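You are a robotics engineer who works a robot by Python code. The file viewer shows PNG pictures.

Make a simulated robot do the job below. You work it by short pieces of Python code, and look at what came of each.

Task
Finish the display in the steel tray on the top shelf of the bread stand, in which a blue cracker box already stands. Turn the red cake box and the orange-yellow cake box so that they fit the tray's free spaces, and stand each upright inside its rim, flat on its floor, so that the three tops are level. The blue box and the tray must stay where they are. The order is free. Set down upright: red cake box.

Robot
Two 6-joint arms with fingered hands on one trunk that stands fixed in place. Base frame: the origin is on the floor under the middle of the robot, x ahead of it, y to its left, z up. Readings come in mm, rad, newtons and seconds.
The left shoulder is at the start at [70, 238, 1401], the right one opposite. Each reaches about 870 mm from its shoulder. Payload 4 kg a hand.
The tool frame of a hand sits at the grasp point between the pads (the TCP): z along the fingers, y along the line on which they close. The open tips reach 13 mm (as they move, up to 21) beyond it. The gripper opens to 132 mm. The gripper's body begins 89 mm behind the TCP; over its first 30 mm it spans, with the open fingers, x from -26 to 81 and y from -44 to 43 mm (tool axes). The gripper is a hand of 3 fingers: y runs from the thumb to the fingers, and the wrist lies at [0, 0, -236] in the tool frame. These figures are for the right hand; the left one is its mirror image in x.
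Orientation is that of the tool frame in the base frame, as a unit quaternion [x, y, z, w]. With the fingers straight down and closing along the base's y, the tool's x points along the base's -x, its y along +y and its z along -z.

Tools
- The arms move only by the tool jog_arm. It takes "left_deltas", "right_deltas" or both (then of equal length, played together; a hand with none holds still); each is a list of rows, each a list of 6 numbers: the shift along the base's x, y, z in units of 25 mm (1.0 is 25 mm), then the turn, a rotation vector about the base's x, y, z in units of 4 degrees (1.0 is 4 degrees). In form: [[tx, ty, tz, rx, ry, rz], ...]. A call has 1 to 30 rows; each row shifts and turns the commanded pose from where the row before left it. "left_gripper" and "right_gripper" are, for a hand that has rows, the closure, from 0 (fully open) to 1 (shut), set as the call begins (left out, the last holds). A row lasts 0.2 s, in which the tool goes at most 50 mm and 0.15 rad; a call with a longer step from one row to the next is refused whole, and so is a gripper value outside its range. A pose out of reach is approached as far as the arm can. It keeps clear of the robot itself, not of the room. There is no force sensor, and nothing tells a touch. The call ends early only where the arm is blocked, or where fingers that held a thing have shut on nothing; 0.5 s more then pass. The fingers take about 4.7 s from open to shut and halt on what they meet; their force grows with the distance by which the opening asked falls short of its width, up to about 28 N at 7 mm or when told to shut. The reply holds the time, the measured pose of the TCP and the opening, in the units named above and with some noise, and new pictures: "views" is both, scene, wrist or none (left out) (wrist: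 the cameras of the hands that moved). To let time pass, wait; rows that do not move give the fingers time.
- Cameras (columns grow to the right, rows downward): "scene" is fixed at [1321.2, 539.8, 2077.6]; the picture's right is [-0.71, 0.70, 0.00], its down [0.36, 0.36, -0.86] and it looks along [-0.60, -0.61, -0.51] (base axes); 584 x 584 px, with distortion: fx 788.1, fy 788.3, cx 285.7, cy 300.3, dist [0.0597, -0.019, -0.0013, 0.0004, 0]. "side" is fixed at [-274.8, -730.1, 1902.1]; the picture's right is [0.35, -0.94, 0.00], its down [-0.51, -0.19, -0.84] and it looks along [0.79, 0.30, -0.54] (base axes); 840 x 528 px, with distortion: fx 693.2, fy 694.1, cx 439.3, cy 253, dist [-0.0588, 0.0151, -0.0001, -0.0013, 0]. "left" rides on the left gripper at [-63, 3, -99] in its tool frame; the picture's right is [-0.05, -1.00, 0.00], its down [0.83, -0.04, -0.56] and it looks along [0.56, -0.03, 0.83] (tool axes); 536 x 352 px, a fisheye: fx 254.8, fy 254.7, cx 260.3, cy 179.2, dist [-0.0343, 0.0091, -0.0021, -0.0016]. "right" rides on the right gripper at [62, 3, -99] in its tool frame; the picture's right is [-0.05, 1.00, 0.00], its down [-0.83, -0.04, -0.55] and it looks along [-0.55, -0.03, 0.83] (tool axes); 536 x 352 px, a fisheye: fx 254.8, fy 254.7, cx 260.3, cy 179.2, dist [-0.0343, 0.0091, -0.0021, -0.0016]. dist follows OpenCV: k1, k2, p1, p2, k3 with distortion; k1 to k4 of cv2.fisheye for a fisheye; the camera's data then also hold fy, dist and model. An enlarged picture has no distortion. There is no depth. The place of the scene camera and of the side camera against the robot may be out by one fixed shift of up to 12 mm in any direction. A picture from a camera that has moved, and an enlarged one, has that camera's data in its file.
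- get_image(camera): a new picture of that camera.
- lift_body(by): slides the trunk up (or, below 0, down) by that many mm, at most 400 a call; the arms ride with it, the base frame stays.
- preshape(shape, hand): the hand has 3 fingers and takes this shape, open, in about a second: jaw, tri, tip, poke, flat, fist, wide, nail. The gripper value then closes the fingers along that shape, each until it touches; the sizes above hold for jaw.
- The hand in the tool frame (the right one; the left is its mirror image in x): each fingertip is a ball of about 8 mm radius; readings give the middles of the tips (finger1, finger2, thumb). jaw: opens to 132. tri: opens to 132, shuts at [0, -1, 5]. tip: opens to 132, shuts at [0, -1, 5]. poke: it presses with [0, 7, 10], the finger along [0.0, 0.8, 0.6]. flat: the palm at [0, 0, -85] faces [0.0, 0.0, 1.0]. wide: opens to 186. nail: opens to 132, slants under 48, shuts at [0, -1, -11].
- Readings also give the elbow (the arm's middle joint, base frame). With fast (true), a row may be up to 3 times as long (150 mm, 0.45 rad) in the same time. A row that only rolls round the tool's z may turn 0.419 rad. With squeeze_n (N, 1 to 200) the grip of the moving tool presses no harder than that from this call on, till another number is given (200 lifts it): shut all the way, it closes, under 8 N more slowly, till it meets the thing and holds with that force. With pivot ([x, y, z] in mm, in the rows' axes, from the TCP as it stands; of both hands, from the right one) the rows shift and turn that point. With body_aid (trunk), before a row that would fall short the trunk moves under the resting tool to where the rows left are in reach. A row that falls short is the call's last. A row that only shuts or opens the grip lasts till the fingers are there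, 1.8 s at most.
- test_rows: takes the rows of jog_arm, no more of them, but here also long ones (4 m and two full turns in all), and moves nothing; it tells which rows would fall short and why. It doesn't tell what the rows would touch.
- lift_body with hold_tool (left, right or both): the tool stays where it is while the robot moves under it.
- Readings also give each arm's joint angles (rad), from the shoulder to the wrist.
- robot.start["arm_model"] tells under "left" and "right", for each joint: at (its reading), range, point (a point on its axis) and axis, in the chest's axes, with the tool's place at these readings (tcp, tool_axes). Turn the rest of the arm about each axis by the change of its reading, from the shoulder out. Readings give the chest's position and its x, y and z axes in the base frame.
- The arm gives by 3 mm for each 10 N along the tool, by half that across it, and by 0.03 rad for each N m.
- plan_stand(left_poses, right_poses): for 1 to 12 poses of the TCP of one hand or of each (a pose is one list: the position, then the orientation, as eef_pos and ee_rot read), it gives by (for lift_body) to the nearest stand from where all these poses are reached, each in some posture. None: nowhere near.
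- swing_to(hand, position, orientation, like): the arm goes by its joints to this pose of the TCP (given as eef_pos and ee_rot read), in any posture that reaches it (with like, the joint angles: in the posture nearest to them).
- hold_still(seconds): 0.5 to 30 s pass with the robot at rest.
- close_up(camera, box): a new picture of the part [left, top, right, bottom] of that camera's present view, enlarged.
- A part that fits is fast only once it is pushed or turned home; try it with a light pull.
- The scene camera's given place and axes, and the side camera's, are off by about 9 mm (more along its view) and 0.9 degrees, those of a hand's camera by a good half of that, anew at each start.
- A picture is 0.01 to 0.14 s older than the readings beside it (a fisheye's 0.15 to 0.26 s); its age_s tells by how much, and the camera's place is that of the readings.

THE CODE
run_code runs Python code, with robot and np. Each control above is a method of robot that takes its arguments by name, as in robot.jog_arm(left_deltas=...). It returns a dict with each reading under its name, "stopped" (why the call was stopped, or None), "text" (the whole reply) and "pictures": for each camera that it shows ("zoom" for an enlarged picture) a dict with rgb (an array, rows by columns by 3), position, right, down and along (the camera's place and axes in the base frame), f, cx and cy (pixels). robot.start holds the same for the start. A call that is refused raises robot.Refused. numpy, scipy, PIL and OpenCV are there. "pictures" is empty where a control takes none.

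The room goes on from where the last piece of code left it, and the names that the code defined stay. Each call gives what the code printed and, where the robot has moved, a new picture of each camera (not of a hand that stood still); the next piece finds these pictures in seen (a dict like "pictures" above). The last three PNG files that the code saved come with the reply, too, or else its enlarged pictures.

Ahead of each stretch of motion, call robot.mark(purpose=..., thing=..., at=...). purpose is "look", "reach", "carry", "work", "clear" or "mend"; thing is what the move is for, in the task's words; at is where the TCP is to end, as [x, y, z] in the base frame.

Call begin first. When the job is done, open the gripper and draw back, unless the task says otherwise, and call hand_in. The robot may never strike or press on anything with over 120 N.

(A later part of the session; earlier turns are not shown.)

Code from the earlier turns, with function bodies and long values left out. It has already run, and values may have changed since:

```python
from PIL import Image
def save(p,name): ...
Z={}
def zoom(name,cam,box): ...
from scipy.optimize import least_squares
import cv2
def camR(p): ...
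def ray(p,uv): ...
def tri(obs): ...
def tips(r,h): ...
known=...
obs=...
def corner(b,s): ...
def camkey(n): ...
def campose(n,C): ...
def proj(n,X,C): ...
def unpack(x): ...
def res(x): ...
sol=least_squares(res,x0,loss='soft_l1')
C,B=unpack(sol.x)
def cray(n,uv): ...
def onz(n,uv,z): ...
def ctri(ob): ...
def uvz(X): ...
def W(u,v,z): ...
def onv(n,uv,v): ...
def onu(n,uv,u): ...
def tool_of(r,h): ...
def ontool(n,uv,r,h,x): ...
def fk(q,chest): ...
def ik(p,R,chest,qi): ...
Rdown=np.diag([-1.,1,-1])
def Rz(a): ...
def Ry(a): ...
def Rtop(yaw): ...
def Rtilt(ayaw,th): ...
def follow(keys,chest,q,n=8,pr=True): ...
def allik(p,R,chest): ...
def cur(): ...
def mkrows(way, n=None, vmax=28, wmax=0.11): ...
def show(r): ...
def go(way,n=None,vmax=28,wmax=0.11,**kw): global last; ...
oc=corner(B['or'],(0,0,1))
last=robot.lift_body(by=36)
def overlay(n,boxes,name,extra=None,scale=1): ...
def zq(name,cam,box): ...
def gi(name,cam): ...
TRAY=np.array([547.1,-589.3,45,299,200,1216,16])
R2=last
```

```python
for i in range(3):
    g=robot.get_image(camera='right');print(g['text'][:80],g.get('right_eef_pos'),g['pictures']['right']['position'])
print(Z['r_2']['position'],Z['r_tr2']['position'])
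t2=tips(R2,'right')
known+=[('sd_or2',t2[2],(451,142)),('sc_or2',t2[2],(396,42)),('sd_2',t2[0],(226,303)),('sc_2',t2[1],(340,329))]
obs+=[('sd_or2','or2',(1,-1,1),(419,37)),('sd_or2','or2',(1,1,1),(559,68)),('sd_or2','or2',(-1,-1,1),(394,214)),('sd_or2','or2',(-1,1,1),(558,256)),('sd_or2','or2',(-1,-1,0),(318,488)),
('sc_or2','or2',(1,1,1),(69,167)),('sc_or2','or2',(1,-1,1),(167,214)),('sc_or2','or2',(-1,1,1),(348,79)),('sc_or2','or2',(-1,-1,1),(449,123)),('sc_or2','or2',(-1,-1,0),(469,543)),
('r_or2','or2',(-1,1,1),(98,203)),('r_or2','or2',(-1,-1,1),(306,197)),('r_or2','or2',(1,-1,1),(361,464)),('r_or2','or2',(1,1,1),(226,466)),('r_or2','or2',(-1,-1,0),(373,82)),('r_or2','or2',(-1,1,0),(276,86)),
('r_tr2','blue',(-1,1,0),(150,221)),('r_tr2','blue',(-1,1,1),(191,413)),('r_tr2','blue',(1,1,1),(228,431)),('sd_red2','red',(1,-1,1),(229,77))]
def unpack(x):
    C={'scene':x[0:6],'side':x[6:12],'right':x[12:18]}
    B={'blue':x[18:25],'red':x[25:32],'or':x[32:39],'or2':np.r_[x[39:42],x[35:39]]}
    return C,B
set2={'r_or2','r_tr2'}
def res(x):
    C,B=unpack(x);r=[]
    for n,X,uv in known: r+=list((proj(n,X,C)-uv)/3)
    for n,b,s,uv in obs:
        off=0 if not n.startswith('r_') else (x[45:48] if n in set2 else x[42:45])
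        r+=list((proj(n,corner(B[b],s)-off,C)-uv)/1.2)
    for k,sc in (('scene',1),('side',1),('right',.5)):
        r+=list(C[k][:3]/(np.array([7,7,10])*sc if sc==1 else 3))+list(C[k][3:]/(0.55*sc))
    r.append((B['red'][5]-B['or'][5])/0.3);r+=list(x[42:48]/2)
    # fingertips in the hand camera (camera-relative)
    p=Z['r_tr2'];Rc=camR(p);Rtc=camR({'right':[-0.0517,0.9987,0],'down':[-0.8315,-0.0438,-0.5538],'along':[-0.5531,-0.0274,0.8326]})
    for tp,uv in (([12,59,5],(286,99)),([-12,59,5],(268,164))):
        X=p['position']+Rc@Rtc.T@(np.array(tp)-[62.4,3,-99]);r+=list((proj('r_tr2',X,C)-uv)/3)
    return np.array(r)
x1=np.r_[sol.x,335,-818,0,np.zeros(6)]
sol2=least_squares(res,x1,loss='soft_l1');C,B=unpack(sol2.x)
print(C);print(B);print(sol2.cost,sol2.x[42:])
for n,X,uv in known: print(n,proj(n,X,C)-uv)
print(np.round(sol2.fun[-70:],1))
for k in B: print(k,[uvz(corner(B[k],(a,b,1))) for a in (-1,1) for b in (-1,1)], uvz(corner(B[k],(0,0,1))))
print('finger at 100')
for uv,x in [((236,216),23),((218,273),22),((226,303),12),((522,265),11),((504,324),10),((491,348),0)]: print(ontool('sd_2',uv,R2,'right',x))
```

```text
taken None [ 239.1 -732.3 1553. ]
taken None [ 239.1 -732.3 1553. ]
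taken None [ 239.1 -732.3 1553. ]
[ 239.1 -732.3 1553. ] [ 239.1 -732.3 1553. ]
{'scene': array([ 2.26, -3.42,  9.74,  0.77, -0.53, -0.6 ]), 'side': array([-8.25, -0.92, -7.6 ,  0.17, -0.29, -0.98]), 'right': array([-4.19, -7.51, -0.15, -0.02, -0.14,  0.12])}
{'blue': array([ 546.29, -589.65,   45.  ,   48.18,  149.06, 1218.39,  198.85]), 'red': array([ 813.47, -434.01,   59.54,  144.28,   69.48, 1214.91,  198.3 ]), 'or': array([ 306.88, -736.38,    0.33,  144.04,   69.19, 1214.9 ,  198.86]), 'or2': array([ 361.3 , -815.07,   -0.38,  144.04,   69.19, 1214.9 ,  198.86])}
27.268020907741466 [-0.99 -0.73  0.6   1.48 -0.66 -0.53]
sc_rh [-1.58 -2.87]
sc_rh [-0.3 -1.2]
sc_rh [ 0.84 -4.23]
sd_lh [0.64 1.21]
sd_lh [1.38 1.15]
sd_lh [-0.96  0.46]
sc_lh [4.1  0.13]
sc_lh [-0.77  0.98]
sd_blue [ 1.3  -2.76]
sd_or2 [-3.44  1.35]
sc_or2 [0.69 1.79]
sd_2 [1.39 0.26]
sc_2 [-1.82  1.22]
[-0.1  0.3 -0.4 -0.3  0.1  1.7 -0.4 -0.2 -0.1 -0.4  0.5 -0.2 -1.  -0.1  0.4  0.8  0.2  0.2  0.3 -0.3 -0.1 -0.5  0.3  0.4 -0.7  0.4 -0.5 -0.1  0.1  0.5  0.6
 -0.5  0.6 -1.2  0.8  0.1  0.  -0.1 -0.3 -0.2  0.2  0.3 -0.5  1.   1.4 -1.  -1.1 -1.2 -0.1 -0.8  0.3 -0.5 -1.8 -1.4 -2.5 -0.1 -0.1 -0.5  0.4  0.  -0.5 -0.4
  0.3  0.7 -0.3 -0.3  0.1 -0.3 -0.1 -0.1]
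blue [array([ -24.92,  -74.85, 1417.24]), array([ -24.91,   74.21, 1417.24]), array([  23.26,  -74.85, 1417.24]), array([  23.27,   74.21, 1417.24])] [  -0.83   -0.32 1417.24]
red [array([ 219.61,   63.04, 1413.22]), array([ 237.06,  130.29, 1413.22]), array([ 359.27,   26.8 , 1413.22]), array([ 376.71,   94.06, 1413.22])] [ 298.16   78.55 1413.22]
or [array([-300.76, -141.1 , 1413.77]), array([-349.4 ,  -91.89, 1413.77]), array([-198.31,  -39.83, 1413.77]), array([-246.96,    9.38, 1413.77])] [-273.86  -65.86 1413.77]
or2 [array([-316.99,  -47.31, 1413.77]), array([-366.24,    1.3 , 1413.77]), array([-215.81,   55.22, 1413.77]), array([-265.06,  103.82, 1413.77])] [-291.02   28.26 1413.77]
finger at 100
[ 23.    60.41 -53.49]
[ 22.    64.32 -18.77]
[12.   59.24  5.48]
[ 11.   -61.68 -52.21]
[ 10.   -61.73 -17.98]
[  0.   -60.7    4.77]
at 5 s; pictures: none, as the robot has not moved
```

```python
O=np.array([546.3,-589.6,0]);TRAY=np.array([546.3,-589.6,45,299,200,1215,16])
oc=corner(B['or2'],(0,0,1));rc=corner(B['red'],(0,0,1))
def Rlean(yaw,th): return Rz(yaw)@Ry(-th)@Rdown
qn=np.array(last['right_joint angles']);print(fk(qn,last['chest position'])[0],last['right_eef_pos'],last['chest axes'])
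for cz,th in ((1437,30),(1437,33),(1465,27),(1490,23)):
    print(cz,th)
    d=Rlean(-.4,th)[:,2];g=oc+[0,0,-25]-5*d
    keys=[(np.array(last['right_eef_pos']),Rtop(0),'s'),(g-62*d,Rlean(-.4,th),'pre'),(g,Rlean(-.4,th),'pick'),(g+[0,0,25],Rlean(-.4,th),'lift'),(W(-240,22,1425),Rlean(-12,th),'m1'),(W(-190,15,1428),Rlean(-26,th),'m2'),(W(-140,5,1428),Rlean(-40,th),'m3'),(W(-94,-3,1425),Rlean(-45,th),'over'),(W(-94,-3,1396),Rlean(-45,th),'place')]
    follow(keys,[5,-2,cz],qn)
```

```text
[ 299.21 -733.27 1457.31] [303.5, -734.4, 1453.3] [[1.0, 0.0, -0.0025], [0.0, 1.0, 0.0015], [0.0025, -0.0015, 1.0]]
1437 30
pre [ 0.12  1.9   0.    0.53 -1.07  1.63  0.62] err 0.0 elbow [-290.21 -357.61 1543.55] wrist [-396.76  -79.45 1651.5 ]
pick [ 0.21  1.78  0.    0.66 -1.2   1.54  0.69] err 0.0 elbow [-298.44 -351.53 1508.43] wrist [-375.    -57.37 1597.81]
lift [ 0.    1.88  0.    0.55 -0.98  1.53  0.63] err 0.0 elbow [-282.66 -347.63 1535.6 ] wrist [-375.    -57.37 1622.81]
m1 [ 0.75  1.57  0.    1.01 -1.78  1.72  1.17] err 0.8 elbow [-298.69 -342.15 1458.56] wrist [-304.4   -76.   1630.35]
m2 [ 0.67  1.57  0.    1.25 -1.84  1.7   1.62] err 5.6 elbow [-297.57 -341.04 1456.72] wrist [-226.67  -90.25 1636.89]
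m3 [ 0.81  1.37  0.    1.46 -2.15  1.88  1.97] err 4.8 elbow [-262.81 -315.08 1416.43] wrist [-150.35 -112.74 1632.73]
over [ 0.89  1.2   0.    1.55 -2.36  2.01  2.08] err 4.9 elbow [-220.93 -295.45 1388.42] wrist [ -98.38 -125.06 1625.75]
place [ 0.76  1.26  0.    1.58 -2.26  1.93  2.15] err 3.5 elbow [-240.32 -305.24 1388.36] wrist [ -94.05 -121.18 1600.74]
1437 33
pre [ 0.36  1.82  0.    0.62 -1.26  1.64  0.67] err 0.0 elbow [-307.31 -364.94 1522.81] wrist [-406.27  -89.09 1643.2 ]
pick [ 0.54  1.66  0.    0.72 -1.49  1.61  0.73] err 0.0 elbow [-305.17 -350.36 1477.27] wrist [-382.57  -65.04 1591.2 ]
lift [ 0.2   1.81  0.    0.63 -1.13  1.53  0.67] err 0.0 elbow [-297.81 -354.56 1519.35] wrist [-382.56  -65.04 1616.2 ]
m1 [ 0.75  1.57  0.    0.99 -1.77  1.7   1.15] err 7.8 elbow [-298.78 -342.25 1458.7 ] wrist [-310.39  -75.48 1629.23]
m2 [ 0.67  1.57  0.    1.25 -1.84  1.68  1.61] err 13.5 elbow [-297.6  -341.06 1456.77] wrist [-227.33  -90.34 1637.27]
m3 [ 0.59  1.57  0.    1.5  -1.94  1.68  2.08] err 12.8 elbow [-296.57 -340.03 1454.77] wrist [-149.14 -119.99 1628.62]
over [ 0.86  1.22  0.    1.58 -2.35  1.98  2.1 ] err 1.4 elbow [-227.24 -298.35 1389.01] wrist [ -94.05 -131.74 1623.27]
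place [ 0.63  1.39  0.    1.63 -2.15  1.79  2.24] err 0.0 elbow [-268.5  -319.67 1408.2 ] wrist [ -94.05 -131.73 1594.28]
1465 27
pre [ 0.15  1.85  0.    0.59 -1.15  1.62  0.65] err 0.0 elbow [-293.72 -355.35 1559.18] wrist [-386.96  -69.51 1659.08]
pick [ 0.22  1.73  0.    0.69 -1.28  1.53  0.71] err 0.0 elbow [-298.62 -348.09 1523.21] wrist [-367.2   -49.46 1603.84]
lift [ 0.02  1.84  0.    0.6  -1.05  1.52  0.66] err 0.0 elbow [-286.03 -345.91 1551.92] wrist [-367.2   -49.47 1628.84]
m1 [ 0.66  1.57  0.    0.99 -1.76  1.7   1.16] err 3.2 elbow [-297.5  -340.97 1484.6 ] wrist [-298.42  -63.61 1637.73]
m2 [ 0.59  1.57  0.    1.23 -1.81  1.68  1.61] err 7.4 elbow [-296.62 -340.08 1482.88] wrist [-222.39  -77.37 1643.66]
m3 [ 0.68  1.43  0.    1.45 -2.05  1.82  2.  ] err 6.6 elbow [-275.23 -323.19 1450.02] wrist [-149.4  -101.9  1638.64]
over [ 0.85  1.19  0.    1.52 -2.34  2.01  2.08] err 1.3 elbow [-220.45 -296.41 1409.95] wrist [ -95.24 -111.42 1634.63]
place [ 0.68  1.28  0.    1.56 -2.2   1.88  2.18] err 0.0 elbow [-248.17 -309.95 1414.9 ] wrist [ -94.05 -110.31 1606.65]
1490 23
pre [ 0.04  1.86  0.    0.58 -1.11  1.6   0.65] err 0.0 elbow [-286.15 -348.27 1582.95] wrist [-373.49  -55.84 1668.04]
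pick [ 0.06  1.75  0.    0.67 -1.2   1.5   0.7 ] err 0.0 elbow [-291.85 -342.99 1551.42] wrist [-356.48  -38.59 1610.96]
lift [-0.09  1.84  0.    0.6  -1.02  1.5   0.65] err 0.0 elbow [-279.4 -339.7 1574.5] wrist [-356.48  -38.59 1635.96]
m1 [ 0.58  1.57  0.    0.99 -1.74  1.69  1.17] err 1.2 elbow [-296.48 -339.94 1507.57] wrist [-290.27  -53.73 1643.32]
m2 [ 0.52  1.57  0.    1.21 -1.79  1.67  1.61] err 4.6 elbow [-295.82 -339.28 1506.06] wrist [-218.55  -66.86 1648.17]
m3 [ 0.69  1.37  0.    1.4  -2.09  1.86  1.97] err 3.7 elbow [-264.79 -317.11 1461.73] wrist [-148.1   -87.01 1645.61]
over [ 0.82  1.18  0.    1.48 -2.32  2.01  2.08] err 1.7 elbow [-219.24 -297.01 1429.26] wrist [ -95.56  -96.85 1641.43]
place [ 0.67  1.25  0.    1.51 -2.21  1.9   2.15] err 0.3 elbow [-241.11 -307.86 1430.33] wrist [ -94.05  -95.35 1613.62]
at 5 s; pictures: none, as the robot has not moved
```

```python
th=27;cz=1433
d=Rlean(-.4,th)[:,2];g=oc+[0,0,-25]-5*d;print(g)
keys=[(np.array(last['right_eef_pos']),Rtop(0),'s'),(np.array([300,-814.7,1445]),Rlean(-.4,th),'pre'),(g,Rlean(-.4,th),'pick'),(g+[0,4,10],Rlean(-.4,th),'lift'),(W(-245,26,1426),Rlean(-12,th),'m1'),(W(-190,20,1434),Rlean(-26,th),'m2'),(W(-140,8,1434),Rlean(-40,th),'m3'),(W(-94,-3,1425),Rlean(-45,th),'over'),(W(-94,-3,1396),Rlean(-45,th),'place')]
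follow(keys,[8,-3,cz],qn)
for uv in [(214,20),(228,190),(236,20),(140,183),(220,188)]:
    print(uv,[uvz(onu('sc_0',uv,u)) for u in (-450,-550,-650,-750)])
zoom('sc_rack','scene',[90,0,310,300]);zoom('r_rack','right',[0,0,260,250]);zoom('l_rack','left',[330,100,536,352])
```

```text
[ 359.03 -815.05 1393.22]
pre [ 0.28  1.87  0.    0.57 -1.24  1.71  0.63] err 0.0 elbow [-300.63 -363.56 1534.52] wrist [-408.69  -91.45 1655.62]
pick [ 0.03  1.85  0.    0.6  -1.06  1.53  0.66] err 0.0 elbow [-285.14 -344.51 1522.61] wrist [-367.2   -49.47 1603.84]
lift [ 0.05  1.86  0.    0.61 -1.07  1.55  0.68] err 0.0 elbow [-285.7  -346.62 1526.88] wrist [-364.37  -52.29 1613.84]
m1 [ 0.29  1.82  0.    0.92 -1.35  1.53  1.13] err 0.0 elbow [-301.84 -357.78 1517.93] wrist [-303.47  -64.03 1636.62]
m2 [ 0.35  1.81  0.    1.19 -1.5   1.51  1.62] err 0.0 elbow [-304.68 -359.86 1516.04] wrist [-224.98  -81.48 1644.63]
m3 [ 0.2   1.93  0.    1.37 -1.48  1.43  2.06] err 0.0 elbow [-293.61 -365.04 1551.07] wrist [-149.4   -98.9  1644.64]
over [ 0.07  2.06  0.    1.47 -1.4   1.32  2.28] err 0.0 elbow [-272.58 -367.15 1585.3 ] wrist [ -94.05 -110.3  1635.65]
place [ 0.1   1.96  0.    1.52 -1.51  1.34  2.33] err 0.0 elbow [-283.64 -359.33 1557.45] wrist [ -94.05 -110.3  1606.65]
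(214, 20) [array([-450. ,  -57.4, 1746.2]), array([-550.  ,  -46.46, 1727.76]), array([-650.  ,  -35.52, 1709.32]), array([-750.  ,  -24.58, 1690.89])]
(228, 190) [array([-450.  ,  -74.5 , 1356.54]), array([-550.  ,  -64.52, 1316.29]), array([-650.  ,  -54.54, 1276.04]), array([-750.  ,  -44.55, 1235.79])]
(236, 20) [array([-450.  , -104.99, 1746.75]), array([-550.  ,  -96.72, 1728.34]), array([-650.  ,  -88.44, 1709.93]), array([-750.  ,  -80.17, 1691.52])]
(140, 183) [array([-450.  ,  137.35, 1371.04]), array([-550.  ,  159.19, 1331.6 ]), array([-650.  ,  181.03, 1292.16]), array([-750.  ,  202.87, 1252.72])]
(220, 188) [array([-450.  ,  -55.31, 1361.39]), array([-550.  ,  -44.25, 1321.41]), array([-650.  ,  -33.19, 1281.43]), array([-750.  ,  -22.14, 1241.45])]
sc_rack 1.97 times; it has an f, cx and cy of its own (584, 584, 3) {'position': array([1321.2,  539.8, 2077.6]), 'right': array([-0.71,  0.7 ,  0.  ]), 'down': array([ 0.36,  0.36, -0.86]), 'along': array([-0.6 , -0.61, -0.51]), 'f': 1549.2, 'cx': 459.8, 'cy': 584.4, 'age_s': 0.094}
r_rack 0.79 times; it has an f, cx and cy of its own (536, 536, 3) {'position': array([ 239.1, -732.3, 1553. ]), 'right': array([ 0.04,  1.  , -0.  ]), 'down': array([ 0.83, -0.03,  0.55]), 'along': array([ 0.55, -0.03, -0.83]), 'f': 201.7, 'cx': 432.5, 'cy': 432.5, 'age_s': 0.172}
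l_rack 0.49 times; it has an f, cx and cy of its own (536, 536, 3) {'position': array([ 722.9,  240.1, 1549.1]), 'right': array([ 0.05, -1.  , -0.  ]), 'down': array([-0.83, -0.04,  0.56]), 'along': array([-0.56, -0.03, -0.83]), 'f': 125.0, 'cx': 267.8, 'cy': 267.8, 'age_s': 0.247}
at 5 s; pictures: 045_zoom.png, 046_zoom.png, 047_zoom.png
```

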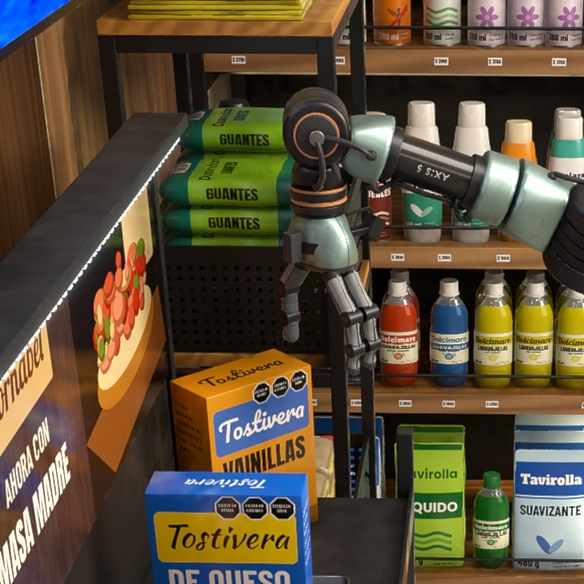

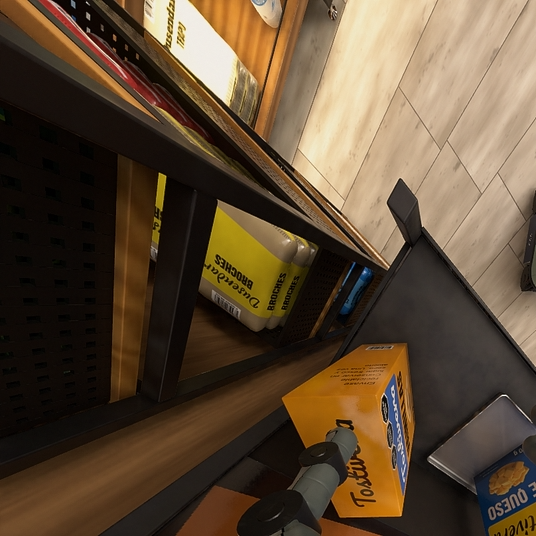

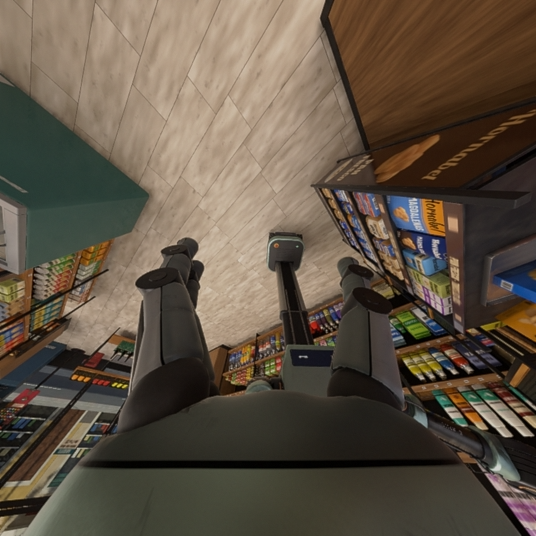

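```python
for a,b in (((217,200),(333,404)),((118,153),(331,355))):
    X,e=ctri([('r_rack',a),('sc_rack',b)]);print(X,uvz(X),e)
way=[(np.array([301,-814.7,1447]),Rlean(-.4,th)),(g,Rlean(-.4,th))]
rows,_,_=mkrows(way);print(len(rows),robot.test_rows(right_deltas=rows)['text'])
rows,_,_=mkrows([(k[0],k[1]) for k in keys[1:]],n=30);print(len(rows),robot.test_rows(right_deltas=rows)['text'])
```

```text
[ 147.11 -926.28 1279.47] [-520.35  -44.2  1279.47] [4.25 4.25]
[ 146.37 -926.59 1347.18] [-521.08  -44.51 1347.18] [3.94 3.94]
11 every row is in reach
right fingertips at the last pose, as now bent (base frame): [[352.0, -756.0, 1383.0], [373.0, -756.0, 1394.0], [361.0, -875.0, 1389.0]]
30 every row is in reach
right fingertips at the last pose, as now bent (base frame): [[514.0, -606.0, 1386.0], [530.0, -621.0, 1397.0], [437.0, -697.0, 1392.0]]
at 5 s; pictures: scene, side
```

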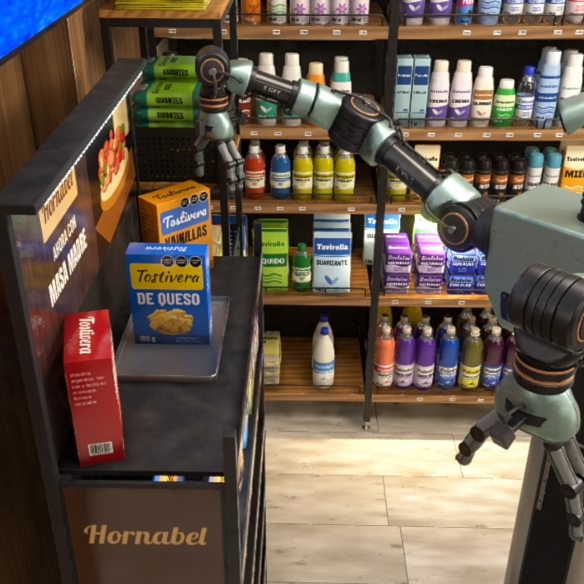

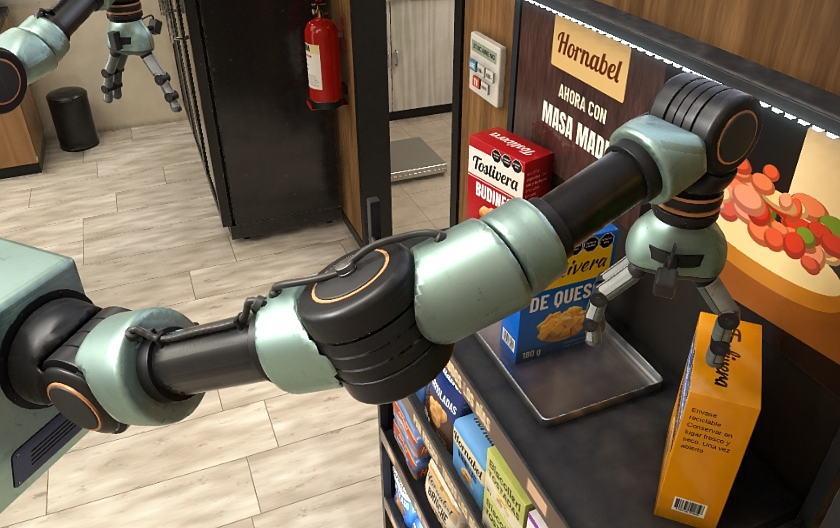

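```python
robot.mark(purpose='reach',thing='orange-yellow cake box',at=g.tolist())
r=go([(np.array([310,-814.7,1445]),Rlean(-.4,th))],n=8)
gi('r_3','right');overlay('r_3',[B['or2'],TRAY],'a.png',tips(last,'right'),2)
zq('sd_3','side',[600,240,840,480]);overlay('sd_3',[B['or2']],'b.png',tips(last,'right'))
zq('sc_3','scene',[120,110,260,250]);overlay('sc_3',[B['or2']],'c.png',tips(last,'right'))
print(Z['r_3']['position'],cur()[0]+cur()[1]@[62.4,3,-99])
```

```text
stopped None t 7.1 pos [ 311.  -814.7 1444.4] uvz [-325.55   -7.21 1444.4 ] w 100.2 q [ 0.18  1.9   0.    0.54 -1.15  1.68  0.62] chest [3.0, -2.5, 1437.2]
 tool x [-0.89, 0.008, -0.455] y [0.008, 1.0, 0.002] z [0.455, -0.002, -0.89] tips [[11.8, 58.6, 5.6], [-11.6, 59.4, 4.4], [-0.1, -59.7, 4.4]]
[ 211.2 -810.6 1503.3] [ 210.41 -811.03 1504.16]
at 7 s; pictures: scene, right, side, a.png, b.png, c.png
```

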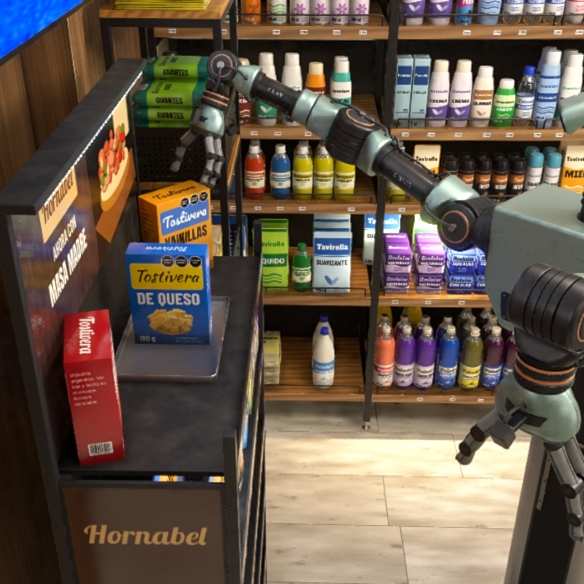

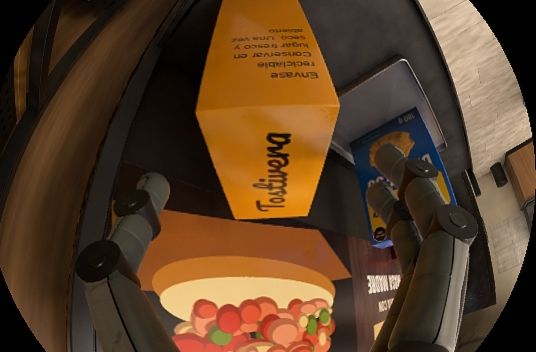

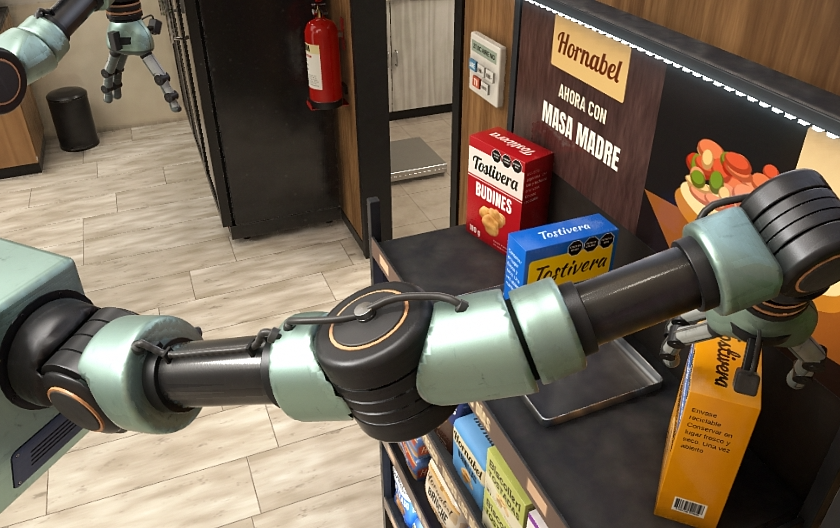

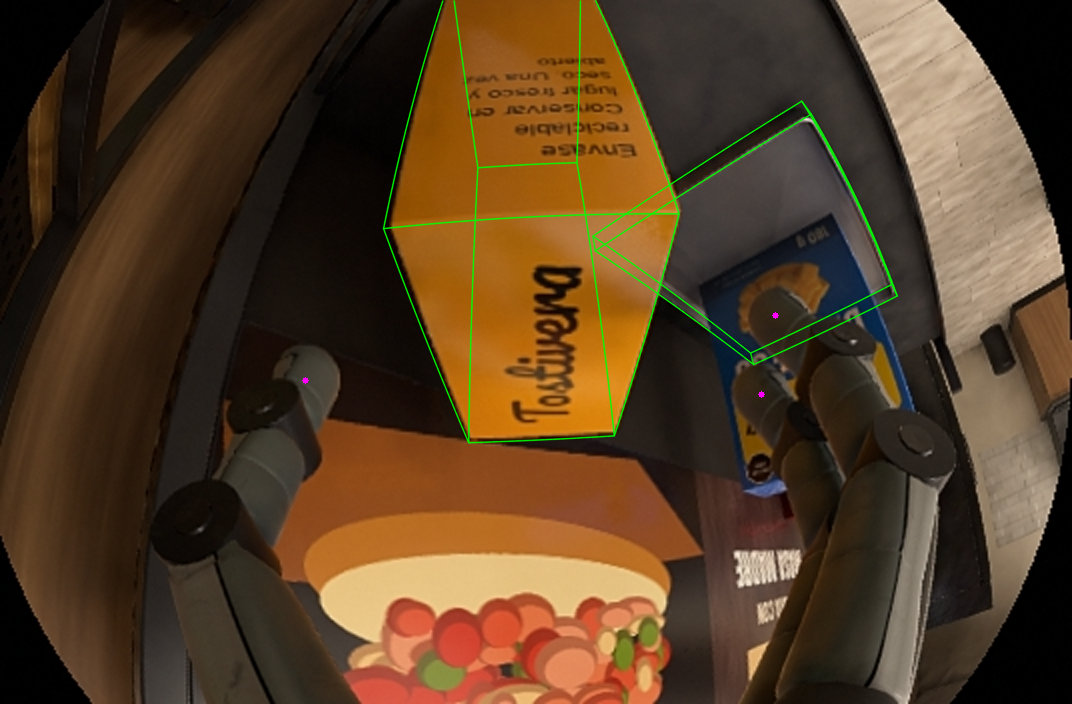

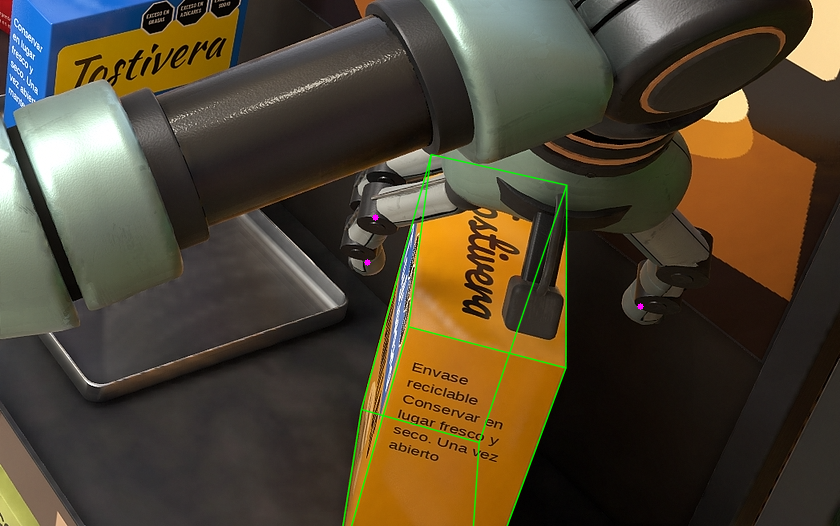

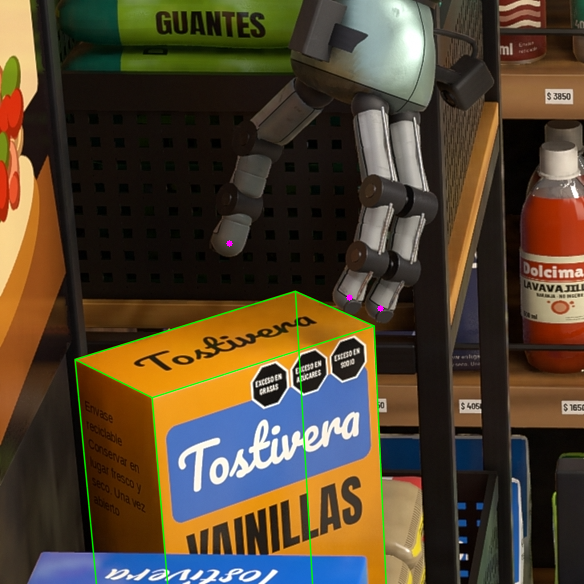

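```python
g=oc+[0,0.3,-22]-5*d
r=go([(g,Rlean(-.4,th))],n=6)
last=robot.jog_arm(right_deltas=[[0]*6],right_gripper=1,squeeze_n=16);show(last)
gi('r_4','right');overlay('r_4',[B['or2'],TRAY],'a.png',tips(last,'right'),2)
zq('sc_4','scene',[115,130,255,270]);overlay('sc_4',[B['or2']],'c.png',tips(last,'right'))
```

```text
stopped None t 8.8 pos [ 358.2 -815.4 1395.7] uvz [-292.67   26.66 1395.7 ] w 100.2 q [ 0.03  1.85  0.    0.59 -1.05  1.54  0.66] chest [3.2, -2.6, 1437.2]
 tool x [-0.89, 0.008, -0.455] y [0.008, 1.0, 0.002] z [0.455, -0.002, -0.89] tips [[11.8, 58.6, 5.6], [-11.6, 59.4, 4.4], [-0.1, -59.7, 4.4]]
stopped None t 11.3 pos [ 358.3 -815.4 1395.5] uvz [-292.6    26.73 1395.5 ] w 63.3 q [ 0.03  1.85  0.    0.59 -1.05  1.54  0.66] chest [3.5, -2.6, 1437.2]
 tool x [-0.892, 0.008, -0.451] y [0.008, 1.0, 0.002] z [0.451, -0.002, -0.892] tips [[12.3, 37.7, 5.4], [-12.5, 38.3, 4.6], [0.3, -43.1, 4.0]]
at 11 s; pictures: scene, right, side, a.png, c.png
```

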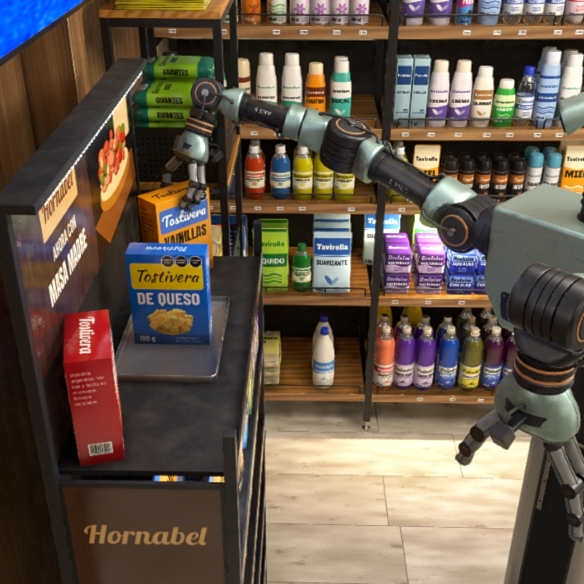

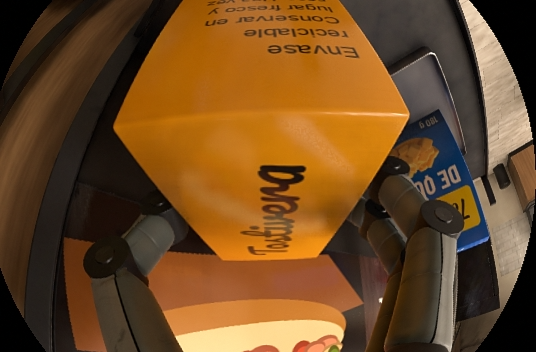

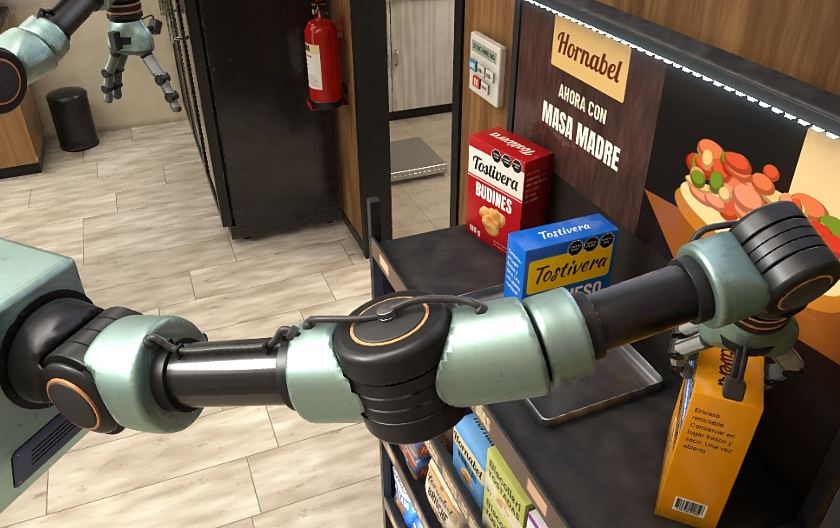

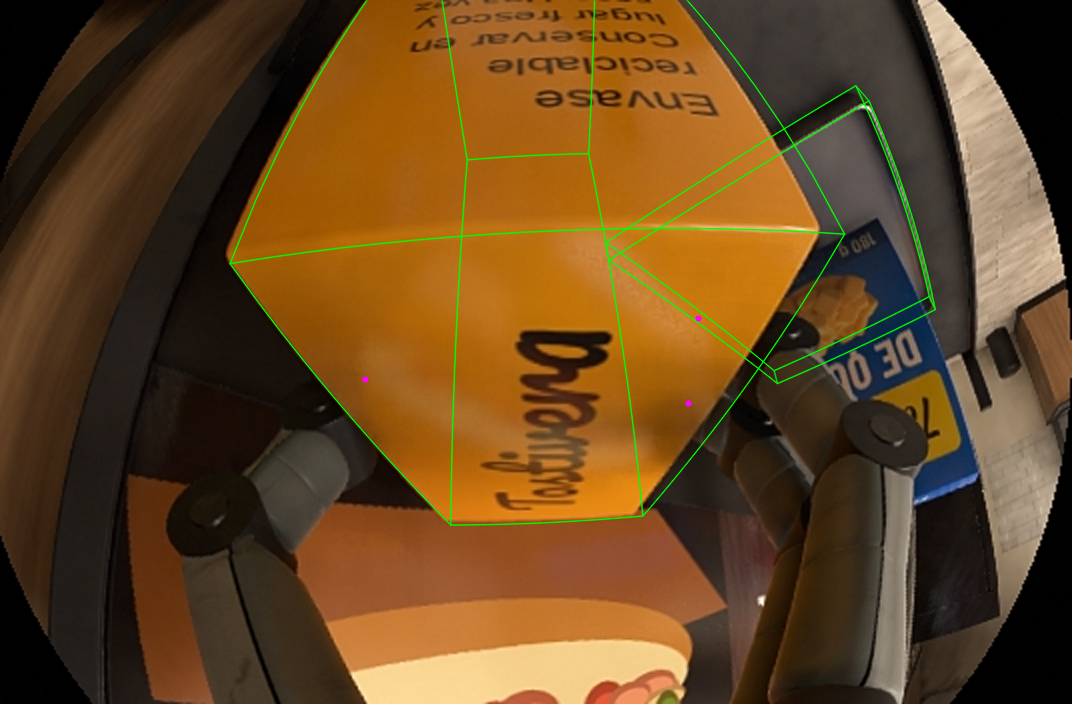

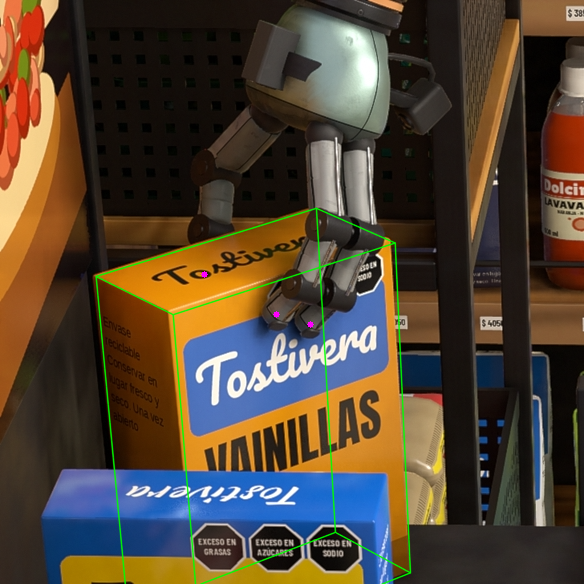

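```python
zg=cur()[0][2]
zq('r_4z','right',[90,80,430,290])
robot.mark(purpose='carry',thing='orange-yellow cake box',at=W(-93,-3,zg+3).tolist())
way=[(cur()[0]+[1,5,12],Rlean(-.4,th)),(W(-245,26,zg+32),Rlean(-12,th)),(W(-190,20,zg+40),Rlean(-27,th)),(W(-140,8,zg+40),Rlean(-41,th)),(W(-95,-3,zg+30),Rlean(-45,th))]
r=go(way,n=16)
BO=np.array([*W(-97,0,0)[:2],-45,144,68,1245,198.8])
gi('r_5','right');overlay('r_5',[BO,B['blue']],'a.png',tips(last,'right'),2)
zq('sd_5','side',[470,220,720,440]);overlay('sd_5',[BO],'b.png',tips(last,'right'))
zq('sc_5','scene',[105,170,265,330]);overlay('sc_5',[BO],'c.png',tips(last,'right'))
```

```text
stopped None t 15.1 pos [ 479.4 -652.8 1426.9] uvz [ -91.99   -2.62 1426.9 ] w 63.0 q [ 0.07  2.06  0.    1.48 -1.4   1.32  2.29] chest [4.9, -2.0, 1436.1]
 tool x [-0.633, 0.624, -0.457] y [0.703, 0.711, -0.003] z [0.323, -0.324, -0.889] tips [[12.3, 37.7, 5.4], [-12.5, 38.3, 4.6], [0.3, -43.1, 4.0]]
at 15 s; pictures: scene, right, side, a.png, b.png, c.png
```

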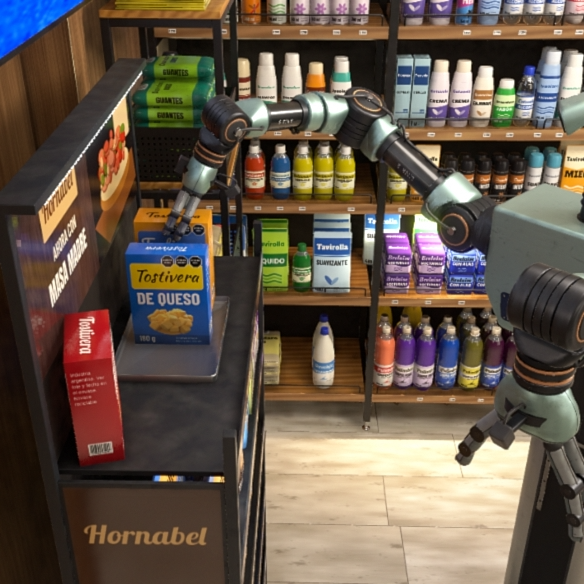

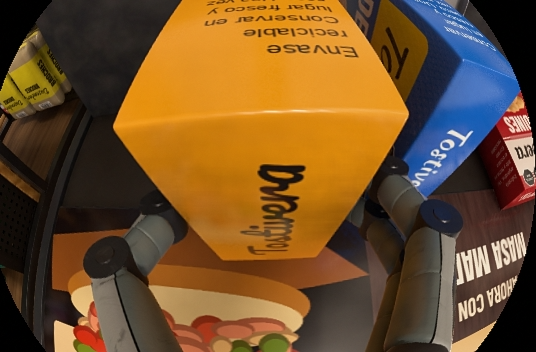

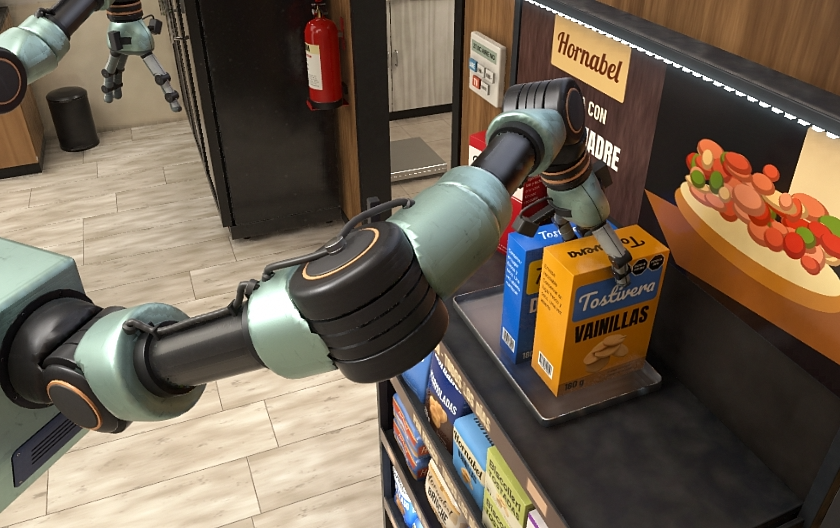

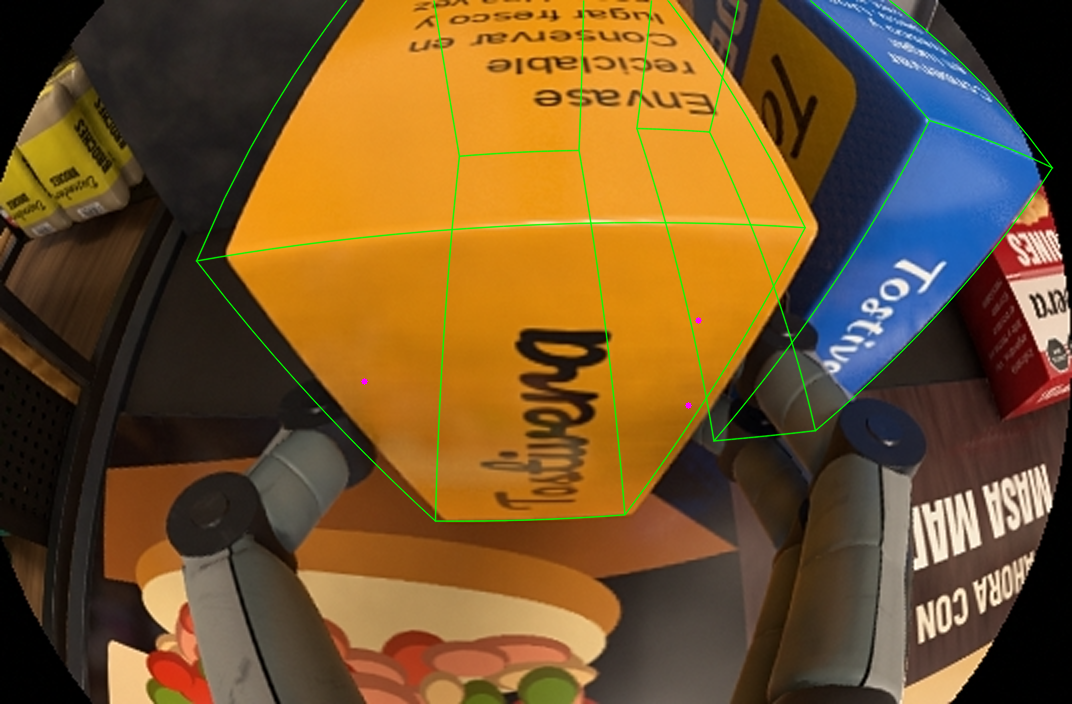

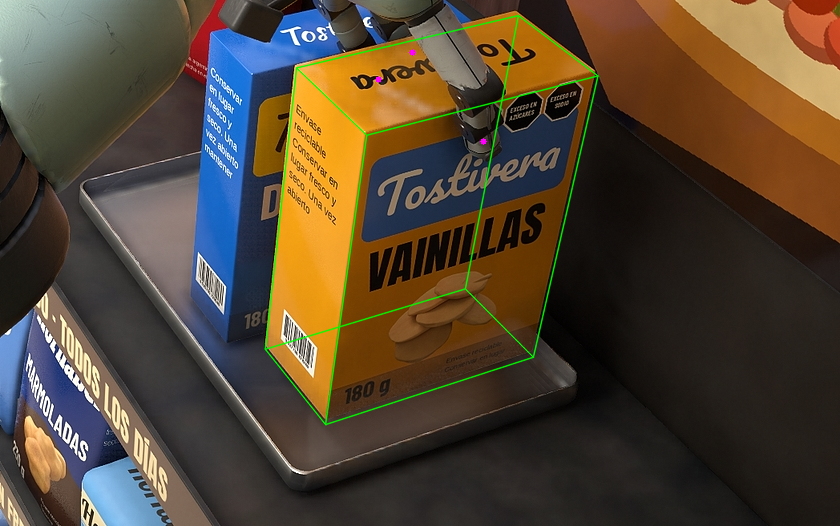

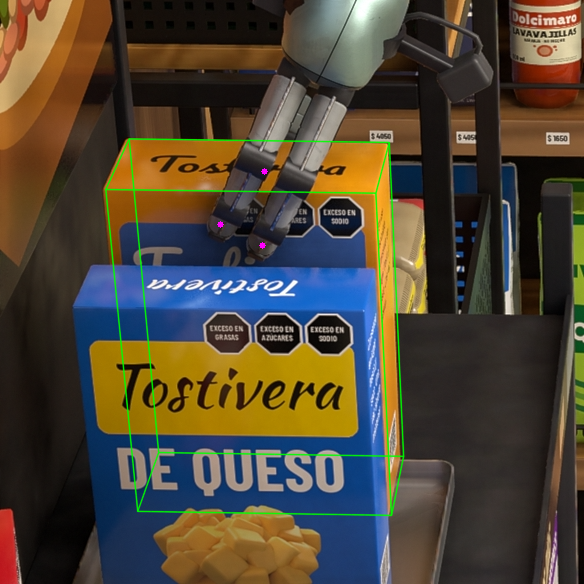

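```python
r=go([(W(-93,-2.5,zg+1.8),Rlean(-45,th))],n=6)
BO=np.array([*W(-95.5,0,0)[:2],-45,144,68,1217.5,198.8])
gi('r_6','right');overlay('r_6',[BO,B['blue']],'a.png',tips(last,'right'),2)
zq('sd_6','side',[470,220,720,440]);overlay('sd_6',[BO],'b.png',tips(last,'right'))
zq('sc_6','scene',[105,170,265,330]);overlay('sc_6',[BO],'c.png',tips(last,'right'))
R6=last
```

```text
stopped None t 16.7 pos [ 477.8 -654.5 1399.7] uvz [ -94.33   -2.55 1399.7 ] w 62.8 q [ 0.11  1.95  0.    1.52 -1.52  1.35  2.33] chest [5.3, -2.1, 1436.2]
 tool x [-0.627, 0.63, -0.458] y [0.71, 0.705, -0.003] z [0.321, -0.327, -0.889] tips [[12.3, 37.7, 5.4], [-12.5, 38.3, 4.6], [0.3, -43.1, 4.0]]
at 17 s; pictures: scene, right, side, a.png, b.png, c.png
```

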